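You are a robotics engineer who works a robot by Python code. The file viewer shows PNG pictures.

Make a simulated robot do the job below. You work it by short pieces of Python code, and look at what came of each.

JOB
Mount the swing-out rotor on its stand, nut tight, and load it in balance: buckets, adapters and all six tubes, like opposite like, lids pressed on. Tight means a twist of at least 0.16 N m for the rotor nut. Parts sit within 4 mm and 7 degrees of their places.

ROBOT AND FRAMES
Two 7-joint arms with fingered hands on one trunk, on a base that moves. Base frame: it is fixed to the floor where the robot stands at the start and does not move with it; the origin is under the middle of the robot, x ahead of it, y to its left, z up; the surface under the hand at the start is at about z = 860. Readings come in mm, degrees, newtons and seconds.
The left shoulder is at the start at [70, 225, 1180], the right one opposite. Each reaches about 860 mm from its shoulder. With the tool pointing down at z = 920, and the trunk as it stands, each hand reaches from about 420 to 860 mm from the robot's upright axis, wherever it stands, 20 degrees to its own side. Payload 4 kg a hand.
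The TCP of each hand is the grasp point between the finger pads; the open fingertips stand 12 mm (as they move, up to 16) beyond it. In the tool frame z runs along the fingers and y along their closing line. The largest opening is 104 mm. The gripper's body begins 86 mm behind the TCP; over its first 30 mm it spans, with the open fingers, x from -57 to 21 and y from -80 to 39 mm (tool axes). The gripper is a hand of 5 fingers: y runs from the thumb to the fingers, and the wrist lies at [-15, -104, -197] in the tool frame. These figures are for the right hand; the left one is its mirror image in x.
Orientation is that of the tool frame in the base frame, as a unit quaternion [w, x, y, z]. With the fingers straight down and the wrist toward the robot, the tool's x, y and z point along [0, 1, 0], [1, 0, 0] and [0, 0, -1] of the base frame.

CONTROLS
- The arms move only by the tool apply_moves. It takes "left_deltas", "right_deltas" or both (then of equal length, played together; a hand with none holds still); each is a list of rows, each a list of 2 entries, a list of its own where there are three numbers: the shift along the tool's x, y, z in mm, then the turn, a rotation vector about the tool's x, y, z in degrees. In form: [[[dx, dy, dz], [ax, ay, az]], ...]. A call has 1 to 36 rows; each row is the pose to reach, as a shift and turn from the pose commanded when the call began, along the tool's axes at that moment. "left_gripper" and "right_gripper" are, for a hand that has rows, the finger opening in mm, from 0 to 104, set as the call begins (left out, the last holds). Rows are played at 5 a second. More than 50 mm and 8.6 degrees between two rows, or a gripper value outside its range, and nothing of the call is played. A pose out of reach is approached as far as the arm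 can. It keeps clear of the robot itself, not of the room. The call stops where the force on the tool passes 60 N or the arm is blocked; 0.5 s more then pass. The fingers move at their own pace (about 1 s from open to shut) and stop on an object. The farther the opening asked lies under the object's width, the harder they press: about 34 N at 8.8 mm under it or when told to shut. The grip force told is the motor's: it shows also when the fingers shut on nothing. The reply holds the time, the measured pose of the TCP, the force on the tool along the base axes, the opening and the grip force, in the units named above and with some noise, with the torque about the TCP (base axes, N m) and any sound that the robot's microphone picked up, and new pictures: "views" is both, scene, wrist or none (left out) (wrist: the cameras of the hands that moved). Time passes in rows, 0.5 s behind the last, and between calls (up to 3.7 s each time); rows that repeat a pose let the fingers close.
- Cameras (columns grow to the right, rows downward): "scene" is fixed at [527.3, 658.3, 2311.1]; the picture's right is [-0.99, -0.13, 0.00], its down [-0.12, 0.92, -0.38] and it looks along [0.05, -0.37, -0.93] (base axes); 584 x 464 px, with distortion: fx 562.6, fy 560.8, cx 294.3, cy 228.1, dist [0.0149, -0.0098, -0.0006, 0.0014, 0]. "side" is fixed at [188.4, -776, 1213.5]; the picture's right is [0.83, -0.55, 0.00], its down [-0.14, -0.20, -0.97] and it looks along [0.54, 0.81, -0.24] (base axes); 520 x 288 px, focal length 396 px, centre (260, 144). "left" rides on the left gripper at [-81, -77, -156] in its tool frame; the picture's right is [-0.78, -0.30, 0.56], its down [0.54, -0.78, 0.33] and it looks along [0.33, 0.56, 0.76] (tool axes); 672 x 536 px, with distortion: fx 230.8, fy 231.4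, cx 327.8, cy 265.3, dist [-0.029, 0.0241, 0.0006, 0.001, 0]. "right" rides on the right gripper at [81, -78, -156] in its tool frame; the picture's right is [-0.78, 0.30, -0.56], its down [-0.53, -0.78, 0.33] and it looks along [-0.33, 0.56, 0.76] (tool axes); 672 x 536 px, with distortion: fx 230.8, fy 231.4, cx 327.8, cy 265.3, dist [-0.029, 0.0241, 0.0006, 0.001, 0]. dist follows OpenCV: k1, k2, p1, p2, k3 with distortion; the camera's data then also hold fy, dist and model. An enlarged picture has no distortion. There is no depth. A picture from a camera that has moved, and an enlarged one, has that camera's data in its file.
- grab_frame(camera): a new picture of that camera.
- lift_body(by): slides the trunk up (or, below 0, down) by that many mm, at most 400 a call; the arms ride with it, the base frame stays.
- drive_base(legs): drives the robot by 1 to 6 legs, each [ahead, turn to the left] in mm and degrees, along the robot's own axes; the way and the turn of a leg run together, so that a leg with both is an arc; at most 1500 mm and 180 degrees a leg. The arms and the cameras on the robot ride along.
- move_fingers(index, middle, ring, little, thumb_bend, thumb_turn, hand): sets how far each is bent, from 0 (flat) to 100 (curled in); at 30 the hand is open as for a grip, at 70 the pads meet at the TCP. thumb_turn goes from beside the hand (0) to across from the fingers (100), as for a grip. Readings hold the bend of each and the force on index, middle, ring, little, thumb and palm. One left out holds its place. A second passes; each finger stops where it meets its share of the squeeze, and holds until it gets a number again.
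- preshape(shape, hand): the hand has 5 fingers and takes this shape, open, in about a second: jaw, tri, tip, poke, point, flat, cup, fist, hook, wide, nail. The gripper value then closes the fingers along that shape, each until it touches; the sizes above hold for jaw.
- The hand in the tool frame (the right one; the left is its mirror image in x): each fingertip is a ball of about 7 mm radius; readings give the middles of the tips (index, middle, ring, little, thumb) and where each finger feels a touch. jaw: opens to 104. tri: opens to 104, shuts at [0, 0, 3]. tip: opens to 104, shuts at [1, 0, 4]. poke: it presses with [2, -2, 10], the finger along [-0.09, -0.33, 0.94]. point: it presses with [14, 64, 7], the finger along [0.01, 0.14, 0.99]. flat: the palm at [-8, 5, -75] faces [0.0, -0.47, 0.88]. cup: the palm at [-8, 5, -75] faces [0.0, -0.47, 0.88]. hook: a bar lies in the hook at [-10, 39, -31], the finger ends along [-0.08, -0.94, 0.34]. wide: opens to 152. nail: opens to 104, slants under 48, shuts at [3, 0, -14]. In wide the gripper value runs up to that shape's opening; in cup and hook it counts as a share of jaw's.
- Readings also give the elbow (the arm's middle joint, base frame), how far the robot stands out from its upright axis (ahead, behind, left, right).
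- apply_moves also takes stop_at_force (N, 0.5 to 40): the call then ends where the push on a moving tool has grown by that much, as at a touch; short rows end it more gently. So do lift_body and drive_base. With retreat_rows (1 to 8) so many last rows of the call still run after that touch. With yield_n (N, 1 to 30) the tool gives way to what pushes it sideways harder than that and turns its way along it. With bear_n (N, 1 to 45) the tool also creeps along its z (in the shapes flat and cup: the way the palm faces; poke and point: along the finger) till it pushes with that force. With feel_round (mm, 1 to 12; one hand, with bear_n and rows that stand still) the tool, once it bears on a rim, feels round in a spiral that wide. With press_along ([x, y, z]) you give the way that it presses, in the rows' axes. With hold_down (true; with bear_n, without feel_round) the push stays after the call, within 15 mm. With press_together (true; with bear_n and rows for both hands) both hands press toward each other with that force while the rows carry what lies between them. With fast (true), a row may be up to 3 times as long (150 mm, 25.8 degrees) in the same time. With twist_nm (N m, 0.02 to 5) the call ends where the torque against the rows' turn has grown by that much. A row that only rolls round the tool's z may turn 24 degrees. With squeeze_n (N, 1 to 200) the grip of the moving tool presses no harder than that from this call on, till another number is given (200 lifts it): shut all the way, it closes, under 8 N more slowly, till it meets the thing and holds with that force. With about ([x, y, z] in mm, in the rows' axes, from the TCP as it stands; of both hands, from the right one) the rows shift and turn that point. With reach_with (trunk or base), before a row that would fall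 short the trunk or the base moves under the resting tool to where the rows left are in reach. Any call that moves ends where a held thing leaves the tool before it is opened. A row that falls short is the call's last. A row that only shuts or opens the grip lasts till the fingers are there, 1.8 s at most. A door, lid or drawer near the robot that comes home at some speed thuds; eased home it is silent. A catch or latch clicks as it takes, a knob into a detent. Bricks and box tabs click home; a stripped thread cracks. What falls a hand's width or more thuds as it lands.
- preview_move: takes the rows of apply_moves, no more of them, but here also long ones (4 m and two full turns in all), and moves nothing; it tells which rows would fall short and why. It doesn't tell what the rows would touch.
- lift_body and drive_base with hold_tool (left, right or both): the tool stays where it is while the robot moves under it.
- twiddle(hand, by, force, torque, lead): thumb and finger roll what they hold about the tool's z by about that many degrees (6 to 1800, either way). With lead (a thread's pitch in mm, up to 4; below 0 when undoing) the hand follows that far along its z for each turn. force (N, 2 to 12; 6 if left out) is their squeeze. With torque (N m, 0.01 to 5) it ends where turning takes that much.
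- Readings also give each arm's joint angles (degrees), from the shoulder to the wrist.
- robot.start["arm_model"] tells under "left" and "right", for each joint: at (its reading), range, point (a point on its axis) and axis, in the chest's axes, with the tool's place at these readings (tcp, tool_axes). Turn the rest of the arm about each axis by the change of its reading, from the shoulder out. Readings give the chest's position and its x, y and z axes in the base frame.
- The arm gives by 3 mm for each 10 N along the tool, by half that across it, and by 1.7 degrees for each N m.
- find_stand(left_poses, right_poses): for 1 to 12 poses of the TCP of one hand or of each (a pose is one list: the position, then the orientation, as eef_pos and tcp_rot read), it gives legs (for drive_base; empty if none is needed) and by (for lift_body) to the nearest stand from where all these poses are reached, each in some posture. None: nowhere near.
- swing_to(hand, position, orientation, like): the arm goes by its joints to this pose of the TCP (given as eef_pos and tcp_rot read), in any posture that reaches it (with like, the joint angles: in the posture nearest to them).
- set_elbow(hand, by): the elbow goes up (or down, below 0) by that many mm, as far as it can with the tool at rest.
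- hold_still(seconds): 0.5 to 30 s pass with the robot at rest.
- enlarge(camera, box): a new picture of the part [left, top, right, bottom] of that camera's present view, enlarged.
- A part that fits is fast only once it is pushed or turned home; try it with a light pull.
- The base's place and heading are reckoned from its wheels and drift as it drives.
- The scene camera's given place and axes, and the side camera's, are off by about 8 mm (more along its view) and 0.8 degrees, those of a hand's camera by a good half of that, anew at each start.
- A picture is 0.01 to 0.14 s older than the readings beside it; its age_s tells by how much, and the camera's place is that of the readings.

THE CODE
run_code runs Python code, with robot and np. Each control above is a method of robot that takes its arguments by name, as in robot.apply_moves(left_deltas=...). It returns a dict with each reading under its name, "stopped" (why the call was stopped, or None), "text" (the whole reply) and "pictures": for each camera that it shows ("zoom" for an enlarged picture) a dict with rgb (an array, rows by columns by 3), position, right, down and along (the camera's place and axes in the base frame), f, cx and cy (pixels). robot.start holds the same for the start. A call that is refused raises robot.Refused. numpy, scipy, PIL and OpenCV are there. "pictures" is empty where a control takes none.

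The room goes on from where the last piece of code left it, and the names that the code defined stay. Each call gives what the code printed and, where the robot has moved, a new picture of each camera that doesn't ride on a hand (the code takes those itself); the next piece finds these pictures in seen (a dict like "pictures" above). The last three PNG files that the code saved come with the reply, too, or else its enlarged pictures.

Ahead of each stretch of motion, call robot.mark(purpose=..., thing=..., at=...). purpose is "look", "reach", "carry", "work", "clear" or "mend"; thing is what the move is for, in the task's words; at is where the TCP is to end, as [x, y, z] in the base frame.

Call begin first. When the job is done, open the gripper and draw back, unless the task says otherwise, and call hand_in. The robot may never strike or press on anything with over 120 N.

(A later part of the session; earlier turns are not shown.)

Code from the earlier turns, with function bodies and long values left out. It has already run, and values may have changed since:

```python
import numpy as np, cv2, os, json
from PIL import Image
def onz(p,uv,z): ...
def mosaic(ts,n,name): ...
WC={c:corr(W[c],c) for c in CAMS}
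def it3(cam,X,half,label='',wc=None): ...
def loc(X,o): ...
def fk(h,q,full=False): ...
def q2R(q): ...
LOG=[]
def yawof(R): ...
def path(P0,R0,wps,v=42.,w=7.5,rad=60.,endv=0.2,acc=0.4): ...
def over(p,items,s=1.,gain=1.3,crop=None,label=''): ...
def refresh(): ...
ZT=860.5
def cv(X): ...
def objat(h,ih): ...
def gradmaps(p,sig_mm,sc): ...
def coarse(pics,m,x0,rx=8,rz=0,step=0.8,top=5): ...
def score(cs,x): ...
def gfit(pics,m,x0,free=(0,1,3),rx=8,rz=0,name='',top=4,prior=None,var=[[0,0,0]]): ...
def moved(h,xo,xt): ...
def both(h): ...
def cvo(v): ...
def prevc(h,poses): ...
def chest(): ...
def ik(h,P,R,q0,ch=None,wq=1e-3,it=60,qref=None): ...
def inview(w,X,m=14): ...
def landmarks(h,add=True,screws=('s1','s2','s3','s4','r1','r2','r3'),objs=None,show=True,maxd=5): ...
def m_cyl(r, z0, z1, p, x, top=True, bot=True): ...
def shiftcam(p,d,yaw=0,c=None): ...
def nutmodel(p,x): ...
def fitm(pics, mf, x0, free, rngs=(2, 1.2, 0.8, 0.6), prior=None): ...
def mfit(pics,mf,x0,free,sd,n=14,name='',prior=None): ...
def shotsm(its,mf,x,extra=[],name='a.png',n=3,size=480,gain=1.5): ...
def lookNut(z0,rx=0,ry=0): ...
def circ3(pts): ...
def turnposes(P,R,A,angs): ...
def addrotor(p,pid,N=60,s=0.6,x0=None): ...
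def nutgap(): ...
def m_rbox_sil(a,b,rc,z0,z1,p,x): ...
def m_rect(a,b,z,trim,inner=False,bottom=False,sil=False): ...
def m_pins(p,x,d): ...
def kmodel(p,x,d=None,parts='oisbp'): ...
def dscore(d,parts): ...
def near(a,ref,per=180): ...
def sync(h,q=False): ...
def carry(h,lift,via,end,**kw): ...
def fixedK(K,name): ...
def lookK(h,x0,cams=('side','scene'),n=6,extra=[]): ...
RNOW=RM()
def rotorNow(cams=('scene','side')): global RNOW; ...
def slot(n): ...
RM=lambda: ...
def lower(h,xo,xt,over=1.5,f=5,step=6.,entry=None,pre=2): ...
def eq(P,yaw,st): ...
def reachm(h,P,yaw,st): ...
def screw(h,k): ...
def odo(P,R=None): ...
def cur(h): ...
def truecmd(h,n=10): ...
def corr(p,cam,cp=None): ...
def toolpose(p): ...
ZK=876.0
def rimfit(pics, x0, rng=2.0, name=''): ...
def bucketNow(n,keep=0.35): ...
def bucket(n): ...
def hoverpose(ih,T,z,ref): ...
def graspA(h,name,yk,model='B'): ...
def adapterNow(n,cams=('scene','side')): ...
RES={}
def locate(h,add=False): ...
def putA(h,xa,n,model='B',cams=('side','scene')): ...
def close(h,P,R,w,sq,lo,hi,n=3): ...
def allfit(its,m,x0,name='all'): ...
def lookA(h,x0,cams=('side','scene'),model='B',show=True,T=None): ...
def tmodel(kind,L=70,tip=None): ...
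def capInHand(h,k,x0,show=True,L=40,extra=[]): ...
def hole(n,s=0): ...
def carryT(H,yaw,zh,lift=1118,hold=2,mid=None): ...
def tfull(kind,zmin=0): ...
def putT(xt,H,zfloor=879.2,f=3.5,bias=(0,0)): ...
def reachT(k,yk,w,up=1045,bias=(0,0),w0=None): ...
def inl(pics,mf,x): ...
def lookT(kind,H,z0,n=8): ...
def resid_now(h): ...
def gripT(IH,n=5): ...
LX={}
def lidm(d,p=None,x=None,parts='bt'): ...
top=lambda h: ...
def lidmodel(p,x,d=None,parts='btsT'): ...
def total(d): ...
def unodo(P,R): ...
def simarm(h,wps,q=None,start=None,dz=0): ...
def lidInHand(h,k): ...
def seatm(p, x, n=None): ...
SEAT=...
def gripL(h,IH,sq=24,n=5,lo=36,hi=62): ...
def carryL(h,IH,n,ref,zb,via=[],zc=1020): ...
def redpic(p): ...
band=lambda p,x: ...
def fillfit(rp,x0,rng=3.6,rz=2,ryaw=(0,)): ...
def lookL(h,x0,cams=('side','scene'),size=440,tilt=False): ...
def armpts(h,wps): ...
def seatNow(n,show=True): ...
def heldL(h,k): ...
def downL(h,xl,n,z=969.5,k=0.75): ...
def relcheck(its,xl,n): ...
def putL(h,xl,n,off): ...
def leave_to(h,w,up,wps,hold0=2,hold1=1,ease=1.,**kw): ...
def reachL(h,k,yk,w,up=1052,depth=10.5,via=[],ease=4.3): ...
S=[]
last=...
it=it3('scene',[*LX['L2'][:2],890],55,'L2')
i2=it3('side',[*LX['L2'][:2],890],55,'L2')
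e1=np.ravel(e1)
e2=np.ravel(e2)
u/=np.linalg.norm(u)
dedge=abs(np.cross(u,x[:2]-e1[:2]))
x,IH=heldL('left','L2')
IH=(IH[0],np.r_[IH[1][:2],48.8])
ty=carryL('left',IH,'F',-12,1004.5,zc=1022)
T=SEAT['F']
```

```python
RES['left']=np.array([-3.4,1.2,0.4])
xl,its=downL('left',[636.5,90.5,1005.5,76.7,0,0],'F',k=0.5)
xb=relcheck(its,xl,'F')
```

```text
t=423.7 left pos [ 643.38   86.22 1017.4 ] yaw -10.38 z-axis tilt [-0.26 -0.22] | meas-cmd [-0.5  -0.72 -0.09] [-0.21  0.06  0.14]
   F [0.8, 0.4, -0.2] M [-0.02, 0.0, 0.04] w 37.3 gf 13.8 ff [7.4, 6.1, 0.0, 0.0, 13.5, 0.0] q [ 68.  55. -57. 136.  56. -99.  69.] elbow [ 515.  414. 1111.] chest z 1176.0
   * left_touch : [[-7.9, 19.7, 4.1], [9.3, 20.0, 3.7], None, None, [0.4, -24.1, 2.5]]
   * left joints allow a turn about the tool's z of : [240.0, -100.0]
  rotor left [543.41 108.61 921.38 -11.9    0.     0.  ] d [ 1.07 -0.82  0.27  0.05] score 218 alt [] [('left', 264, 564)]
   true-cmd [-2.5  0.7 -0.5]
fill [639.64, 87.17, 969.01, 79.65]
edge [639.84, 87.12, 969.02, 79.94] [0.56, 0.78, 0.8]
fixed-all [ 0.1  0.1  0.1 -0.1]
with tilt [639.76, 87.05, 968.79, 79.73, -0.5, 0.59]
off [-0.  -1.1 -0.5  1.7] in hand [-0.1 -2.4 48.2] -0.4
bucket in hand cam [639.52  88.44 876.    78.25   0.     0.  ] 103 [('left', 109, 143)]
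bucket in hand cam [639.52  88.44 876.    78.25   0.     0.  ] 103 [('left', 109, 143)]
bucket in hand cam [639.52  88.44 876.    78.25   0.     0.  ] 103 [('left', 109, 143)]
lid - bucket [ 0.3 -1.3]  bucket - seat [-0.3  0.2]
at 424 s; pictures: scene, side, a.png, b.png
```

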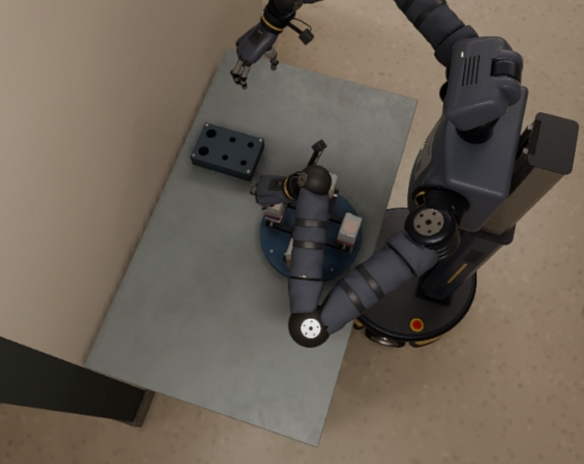

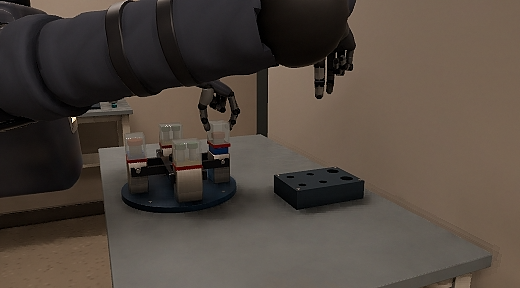

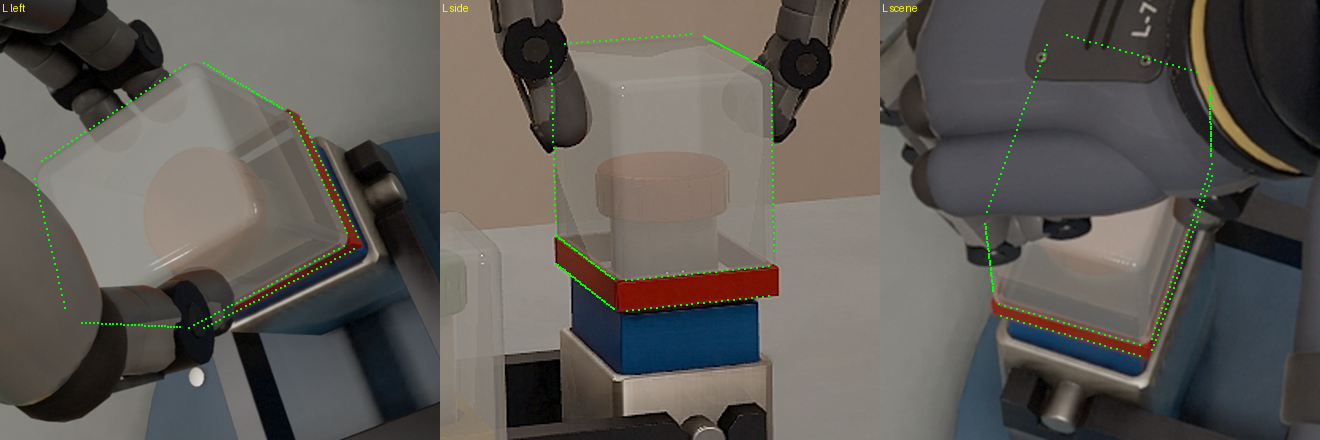

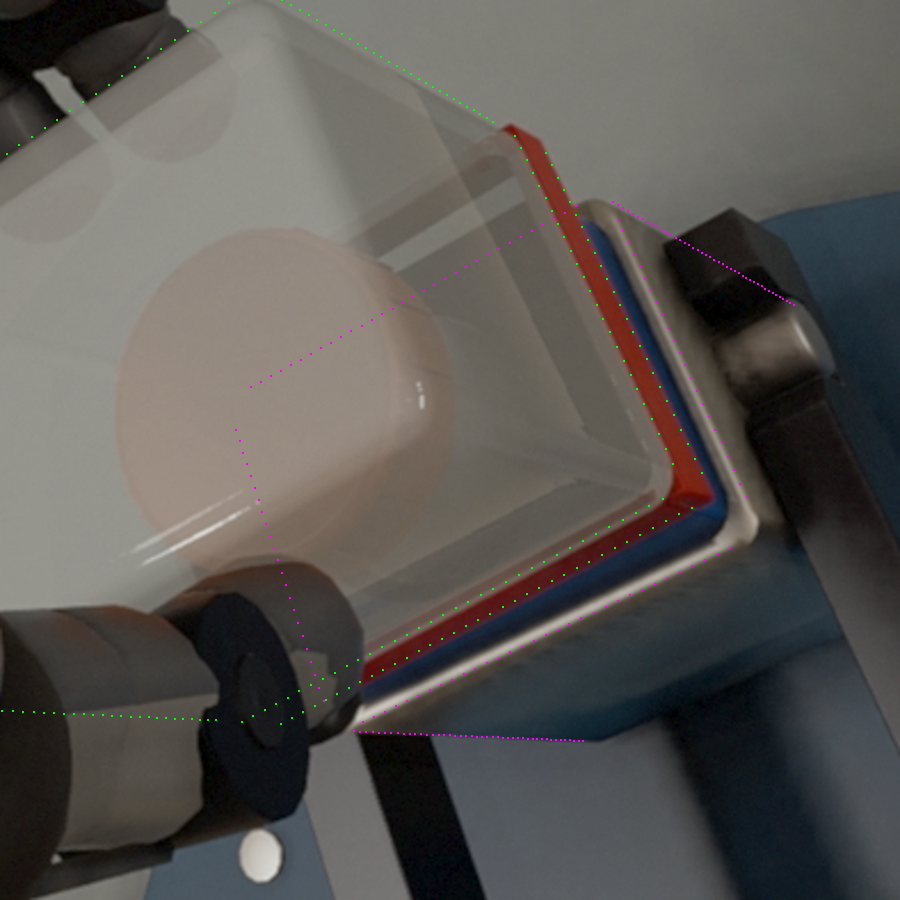

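```python
xl[3]=79.55
ok=putL('left',xl,'F',(0.15,-1.1)); print(ok)
xl,its=lookL('left',[T[0],T[1],950.5 if ok else 966,ty,0,0])
```

```text
t=426.1 left pos [643.18  87.32 999.7 ] yaw -11.60 z-axis tilt [-0.19 -0.31] | meas-cmd [-0.54 -0.63  0.73] [-0.3  -0.01  0.23]
   F [0.6, 0.1, 1.4] M [-0.01, -0.02, 0.01] w 37.3 gf 14.3 ff [7.6, 6.5, 0.0, 0.0, 13.5, 0.0] q [ 66.  56. -58. 137.  53. -96.  68.] elbow [ 509.  417. 1103.] chest z 1176.0
   * left_touch : [[-8.5, 20.1, 3.4], [8.7, 20.1, 4.2], None, None, [-0.3, -24.7, 3.4]]
   * left joints allow a turn about the tool's z of : [240.0, -100.0]
bottom 951.3211893236138
t=427.2 left pos [643.28  88.22 998.3 ] yaw -11.60 z-axis tilt [ 0.04 -0.41] | meas-cmd [-0.44  0.27  3.93] [-0.4  -0.24  0.23]
   F [-0.3, 0.0, 8.0] M [0.01, 0.03, 0.07] w 36.9 gf 13.9 ff [7.5, 6.6, 0.0, 0.0, 14.3, 0.0] q [ 65.  56. -58. 137.  53. -95.  68.] elbow [ 508.  422. 1104.] chest z 1176.8
   * left_touch : [[-9.6, 20.1, 4.1], [8.6, 20.4, 4.2], None, None, [0.3, -24.1, 2.4]]
   * left joints allow a turn about the tool's z of : [240.0, -120.0]
   * heard : snap
heard None snap bottom 949.9211893236137
snap
  rotor left [543.93 109.38 921.87 -11.81   0.     0.  ] d [ 1.6  -0.05  0.76  0.14] score 189 alt [] [('left', 237, 525)]
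   true-cmd [-2.5  1.   3.7]
fill [639.48, 88.43, 950.76, 78.04]
edge [639.92, 88.33, 950.76, 78.82] [0.42, 1.0, 0.8]
fixed-all [-0.1 -0.  -0.1 -0.4]
with tilt [639.85, 88.38, 950.72, 78.84, 0.03, 0.08]
off [0.1 0.1 0.3 0.6] in hand [-1.2 -2.8 48. ] -0.4
at 427 s; pictures: scene, side, a.png
```

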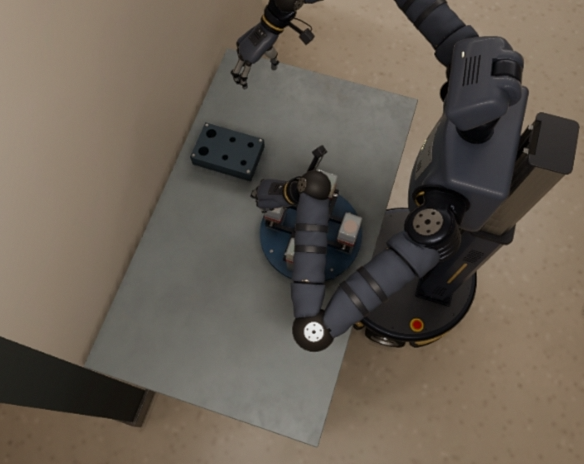

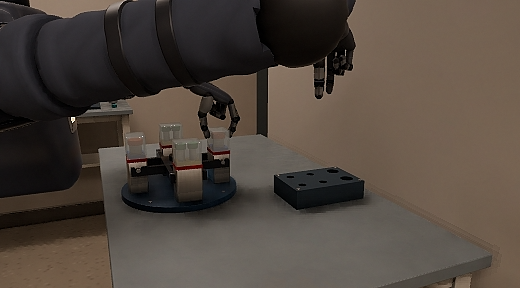

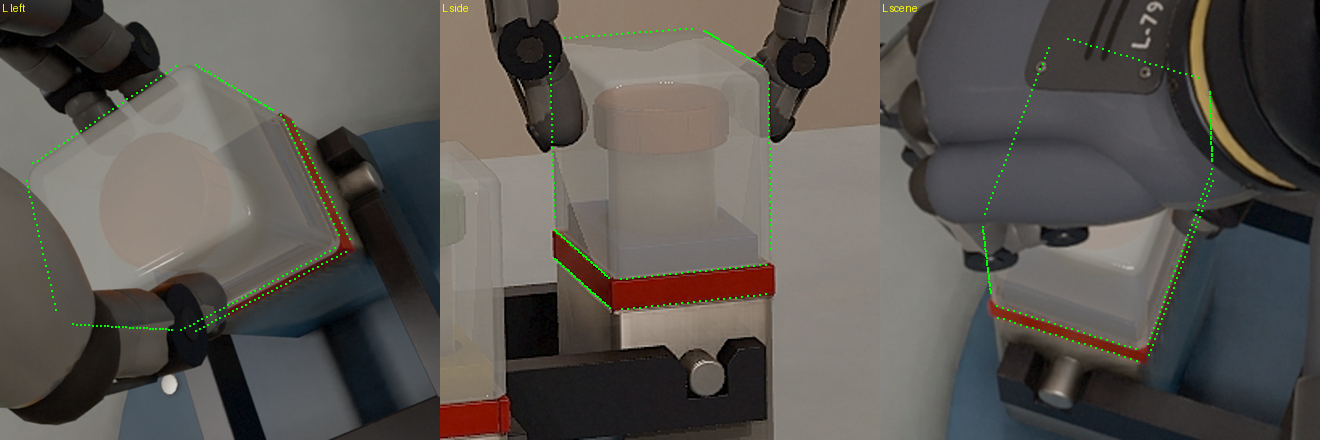

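```python
q=simarm('left',[([643,88,1075],-12),([690,390,1120],-20)])
robot.mark(purpose='clear',thing='lid',at=[690.,390.,1120.])
leave_to('left',74,1075,[([690,390,1120],-20)],ease=3.4,hold1=1,rad=42)
fx=rotorNow()
```

```text
[ 643   88 1075] -12 err 0.0 q [  76.   53.  -52.  134.   65. -103.   66.] elbow [ 528.  404. 1137.] wrist [ 544.  124. 1272.] min forearm axis dist 147
[ 690  390 1120] -20 err 0.0 q [ 66.  97. -44. 104.  99. -74.  -0.] elbow [ 320.  518. 1201.] wrist [ 597.  440. 1317.] min forearm axis dist 191
t=430.4 left pos [ 688.58  389.8  1120.8 ] yaw -19.94 z-axis tilt [0. 0.] | meas-cmd [-1.42 -0.2   0.8 ] [-0.   -0.    0.06]
   F [0.3, -1.1, 0.8] M [-0.01, 0.0, 0.0] w 75.0 gf 0.0 ff [0.0, 0.0, 0.1, 0.0, 0.0, 0.0] q [ 63.  98. -40. 104.  99. -75.   0.] elbow [ 318.  520. 1200.] chest z 1172.7
   * left joints allow a turn about the tool's z of : [80.0, -70.0]
rotor fixed [542.34 109.46 921.11 -11.9    0.     0.  ] d [0.01 0.03 0.05] score 552 alt [] [('scene', 362, 816), ('side', 340, 848)]
at 430 s; pictures: scene, side, 1563_zoom.png, 1564_zoom.png
```

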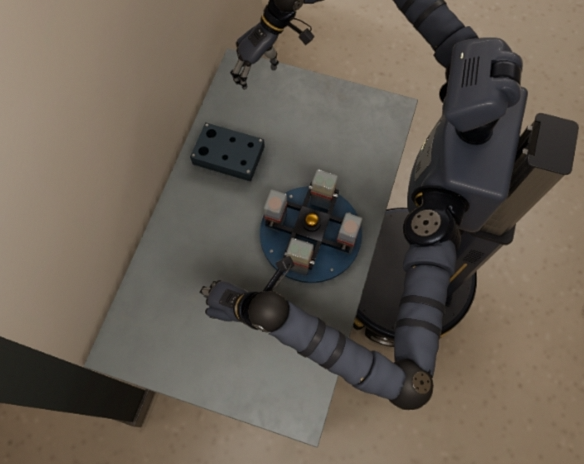

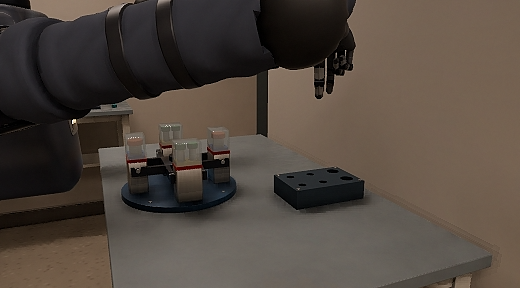

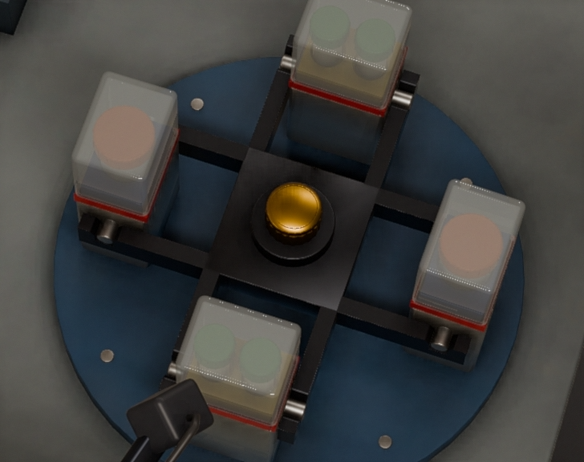

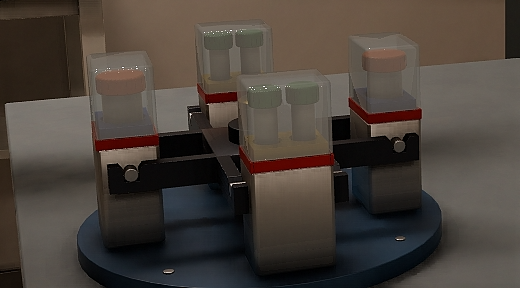

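```python
ims=[]
for n in 'NFLR':
    S=slot(n); its=[it3(c,[*S[:2],955],72,n) for c in('scene','side')]; rp=[redpic(i[0]) for i in its]
    x=fillfit(rp,[S[0],S[1],950.4,S[3],0,0],rng=1.2,rz=0)
    for p in rp: p['red']=True
    x,_=fitm(rp+[i[0] for i in its],lambda p,x:band(p,x) if p.get('red') else lidmodel(p,x,parts='sT'),x,range(6),rngs=(1.2,.8,.6),prior=[2,2,2,1,1.5,1.5])
    xb=mfit([i[0] for i in its],lambda p,x:kmodel(p,x,parts='sbp'),[S[0],S[1],ZK,S[3],0,0],(0,1,2,4,5),[.6,.6,.5,0,.5,.5],n=1,name='  bucket '+n)
    print(n,'lid vs slot',loc(x[:3],S[[0,1,3]])[:2].round(1),'z',round(x[2],1),'yaw',round(x[3]-S[3],1),'tilt',x[4:].round(1))
    ims+=[over(p,[],400/(2*rad),1.7,(uv,rad),lb).resize((400,400)) for p,uv,rad,lb in its]
mosaic(ims,4,'a.png')
a0=Image.fromarray(robot.start['pictures']['scene']['rgb']); a1=Image.fromarray(robot.grab_frame(camera='scene')['pictures']['scene']['rgb'])
mosaic([a.crop((150,90,390,310)).resize((720,660),Image.BICUBIC) for a in(a0,a1)],2,'b.png')
refresh(); it=it3('left',[*RNOW[:2],960],150,'rotor'); over(it[0],[],1.3,1.5).save('c.png')
```

```text
bucket N [444.62 129.73 876.73 258.1    0.34  -0.18] 119 [('scene', 68, 143), ('side', 86, 123)]
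N lid vs slot [ 1.2 -0. ] z 951.2 yaw -1.2 tilt [-0.3  0.5]
  bucket F [639.96  88.92 876.8   78.1    0.31  -0.13] 161 [('scene', 125, 173), ('side', 79, 122)]
F lid vs slot [-0.6  0.3] z 951.4 yaw 0.5 tilt [0.1 0. ]
  bucket L [562.85 207.81 875.06 168.1    0.13   0.88] 96 [('scene', 88, 195), ('side', 49, 142)]
L lid vs slot [0.7 0.1] z 951.4 yaw 0.5 tilt [0.4 0.3]
  bucket R [521.77  11.83 875.5  348.1    0.08  -0.02] 164 [('scene', 110, 195), ('side', 98, 145)]
R lid vs slot [ 0.  -0.3] z 951.3 yaw -0.2 tilt [-0.5  0.2]
Traceback (most recent call last):
  File "code165", line 13, in <module>
    refresh(); it=it3('left',[*RNOW[:2],960],150,'rotor'); over(it[0],[],1.3,1.5).save('c.png')
                  ~~~^^^^^^^^^^^^^^^^^^^^^^^^^^^^^^^^^^^^
  File "code10", line 9, in it3
    raw=zoom_at(cam,uv,max(45,hw*1.27) if cam!='side' else max(24,hw)); pz=corr(raw,cam); pz['raw']=slim(raw)
  File "code6", line 11, in zoom_at
    return robot.enlarge(camera=cam,box=[l,t,r,b])['pictures']['zoom']
           ~~~~~~~~~~~~~^^^^^^^^^^^^^^^^^^^^^^^^^^
Refused: -171 is not a number from 0 to 672
at 430 s; pictures: a.png, b.png
```

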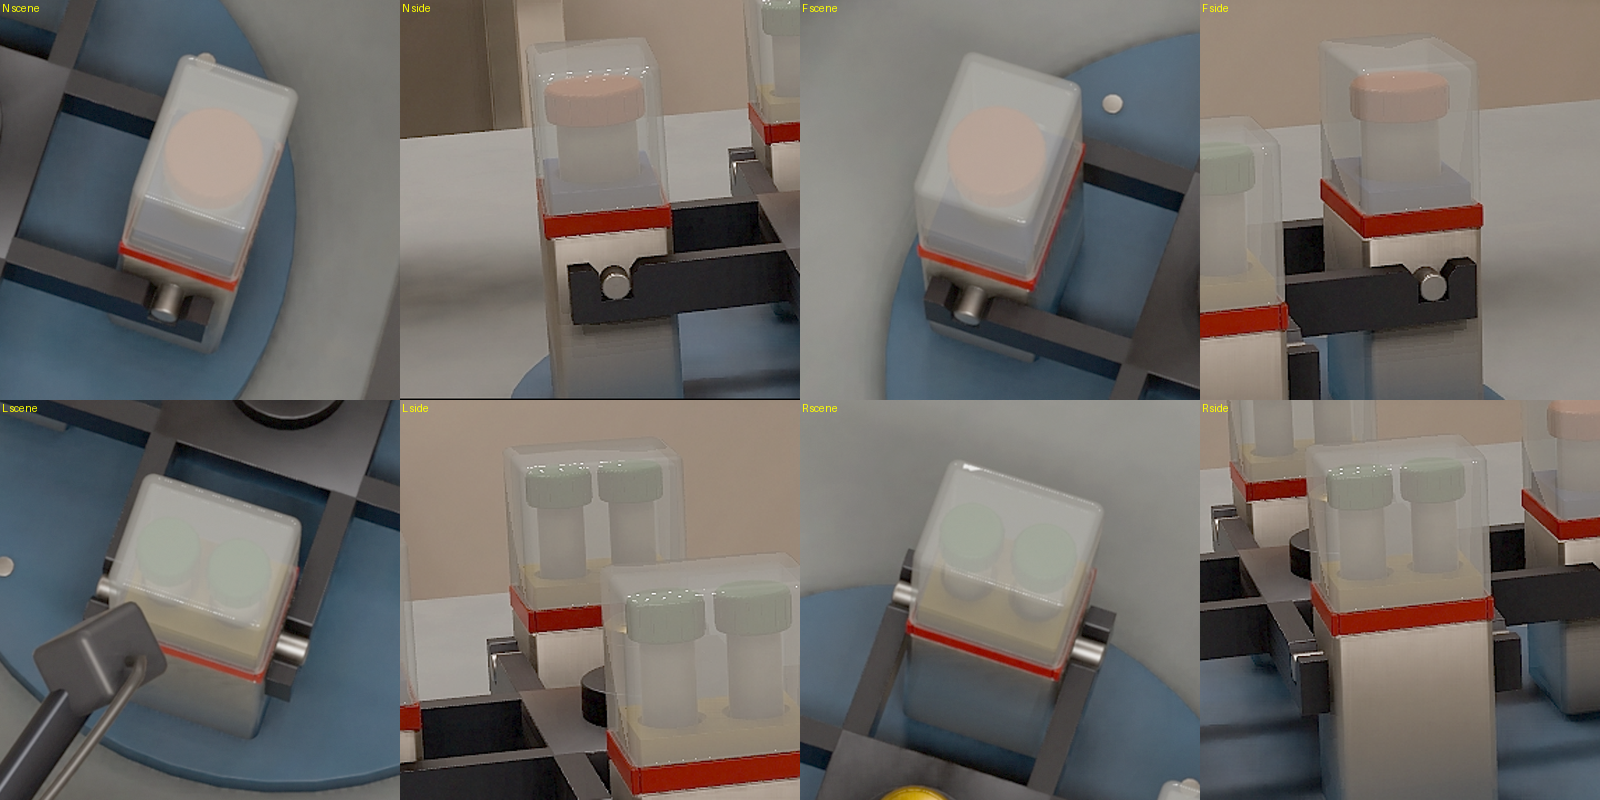

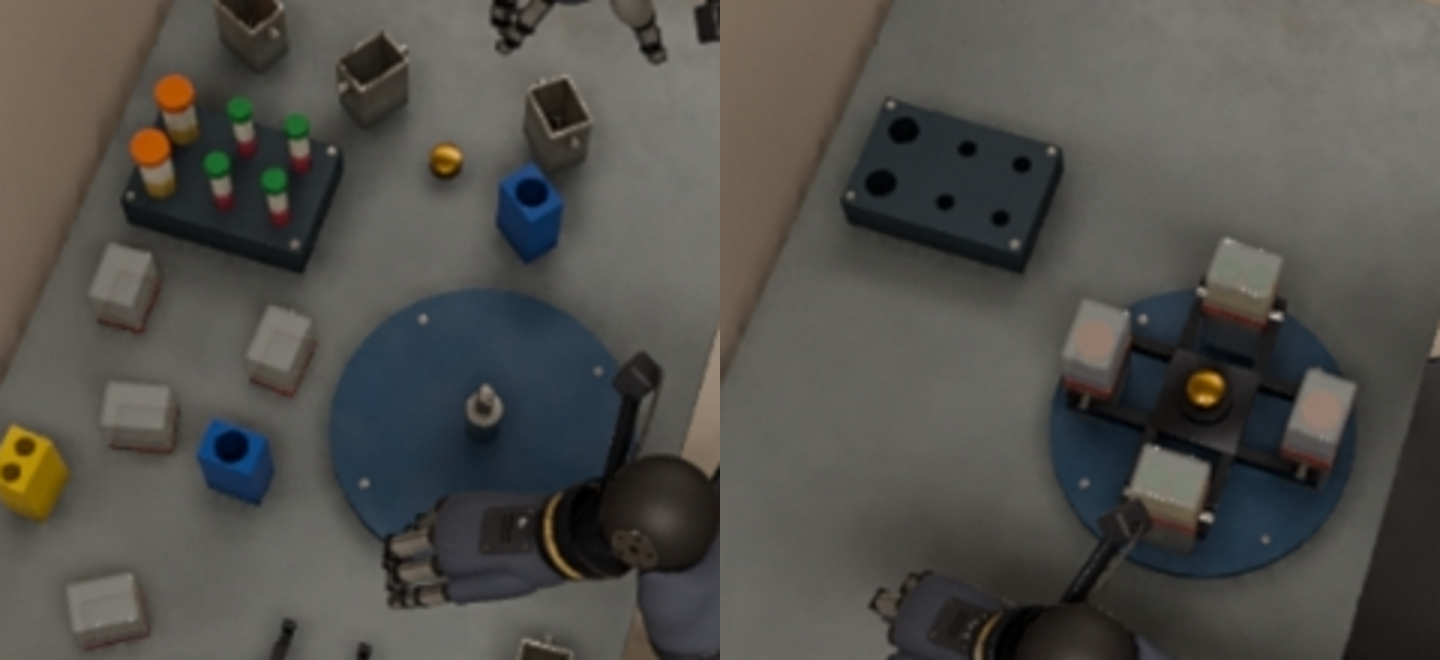

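Request:
hand_in()

```text
Handed in.
```

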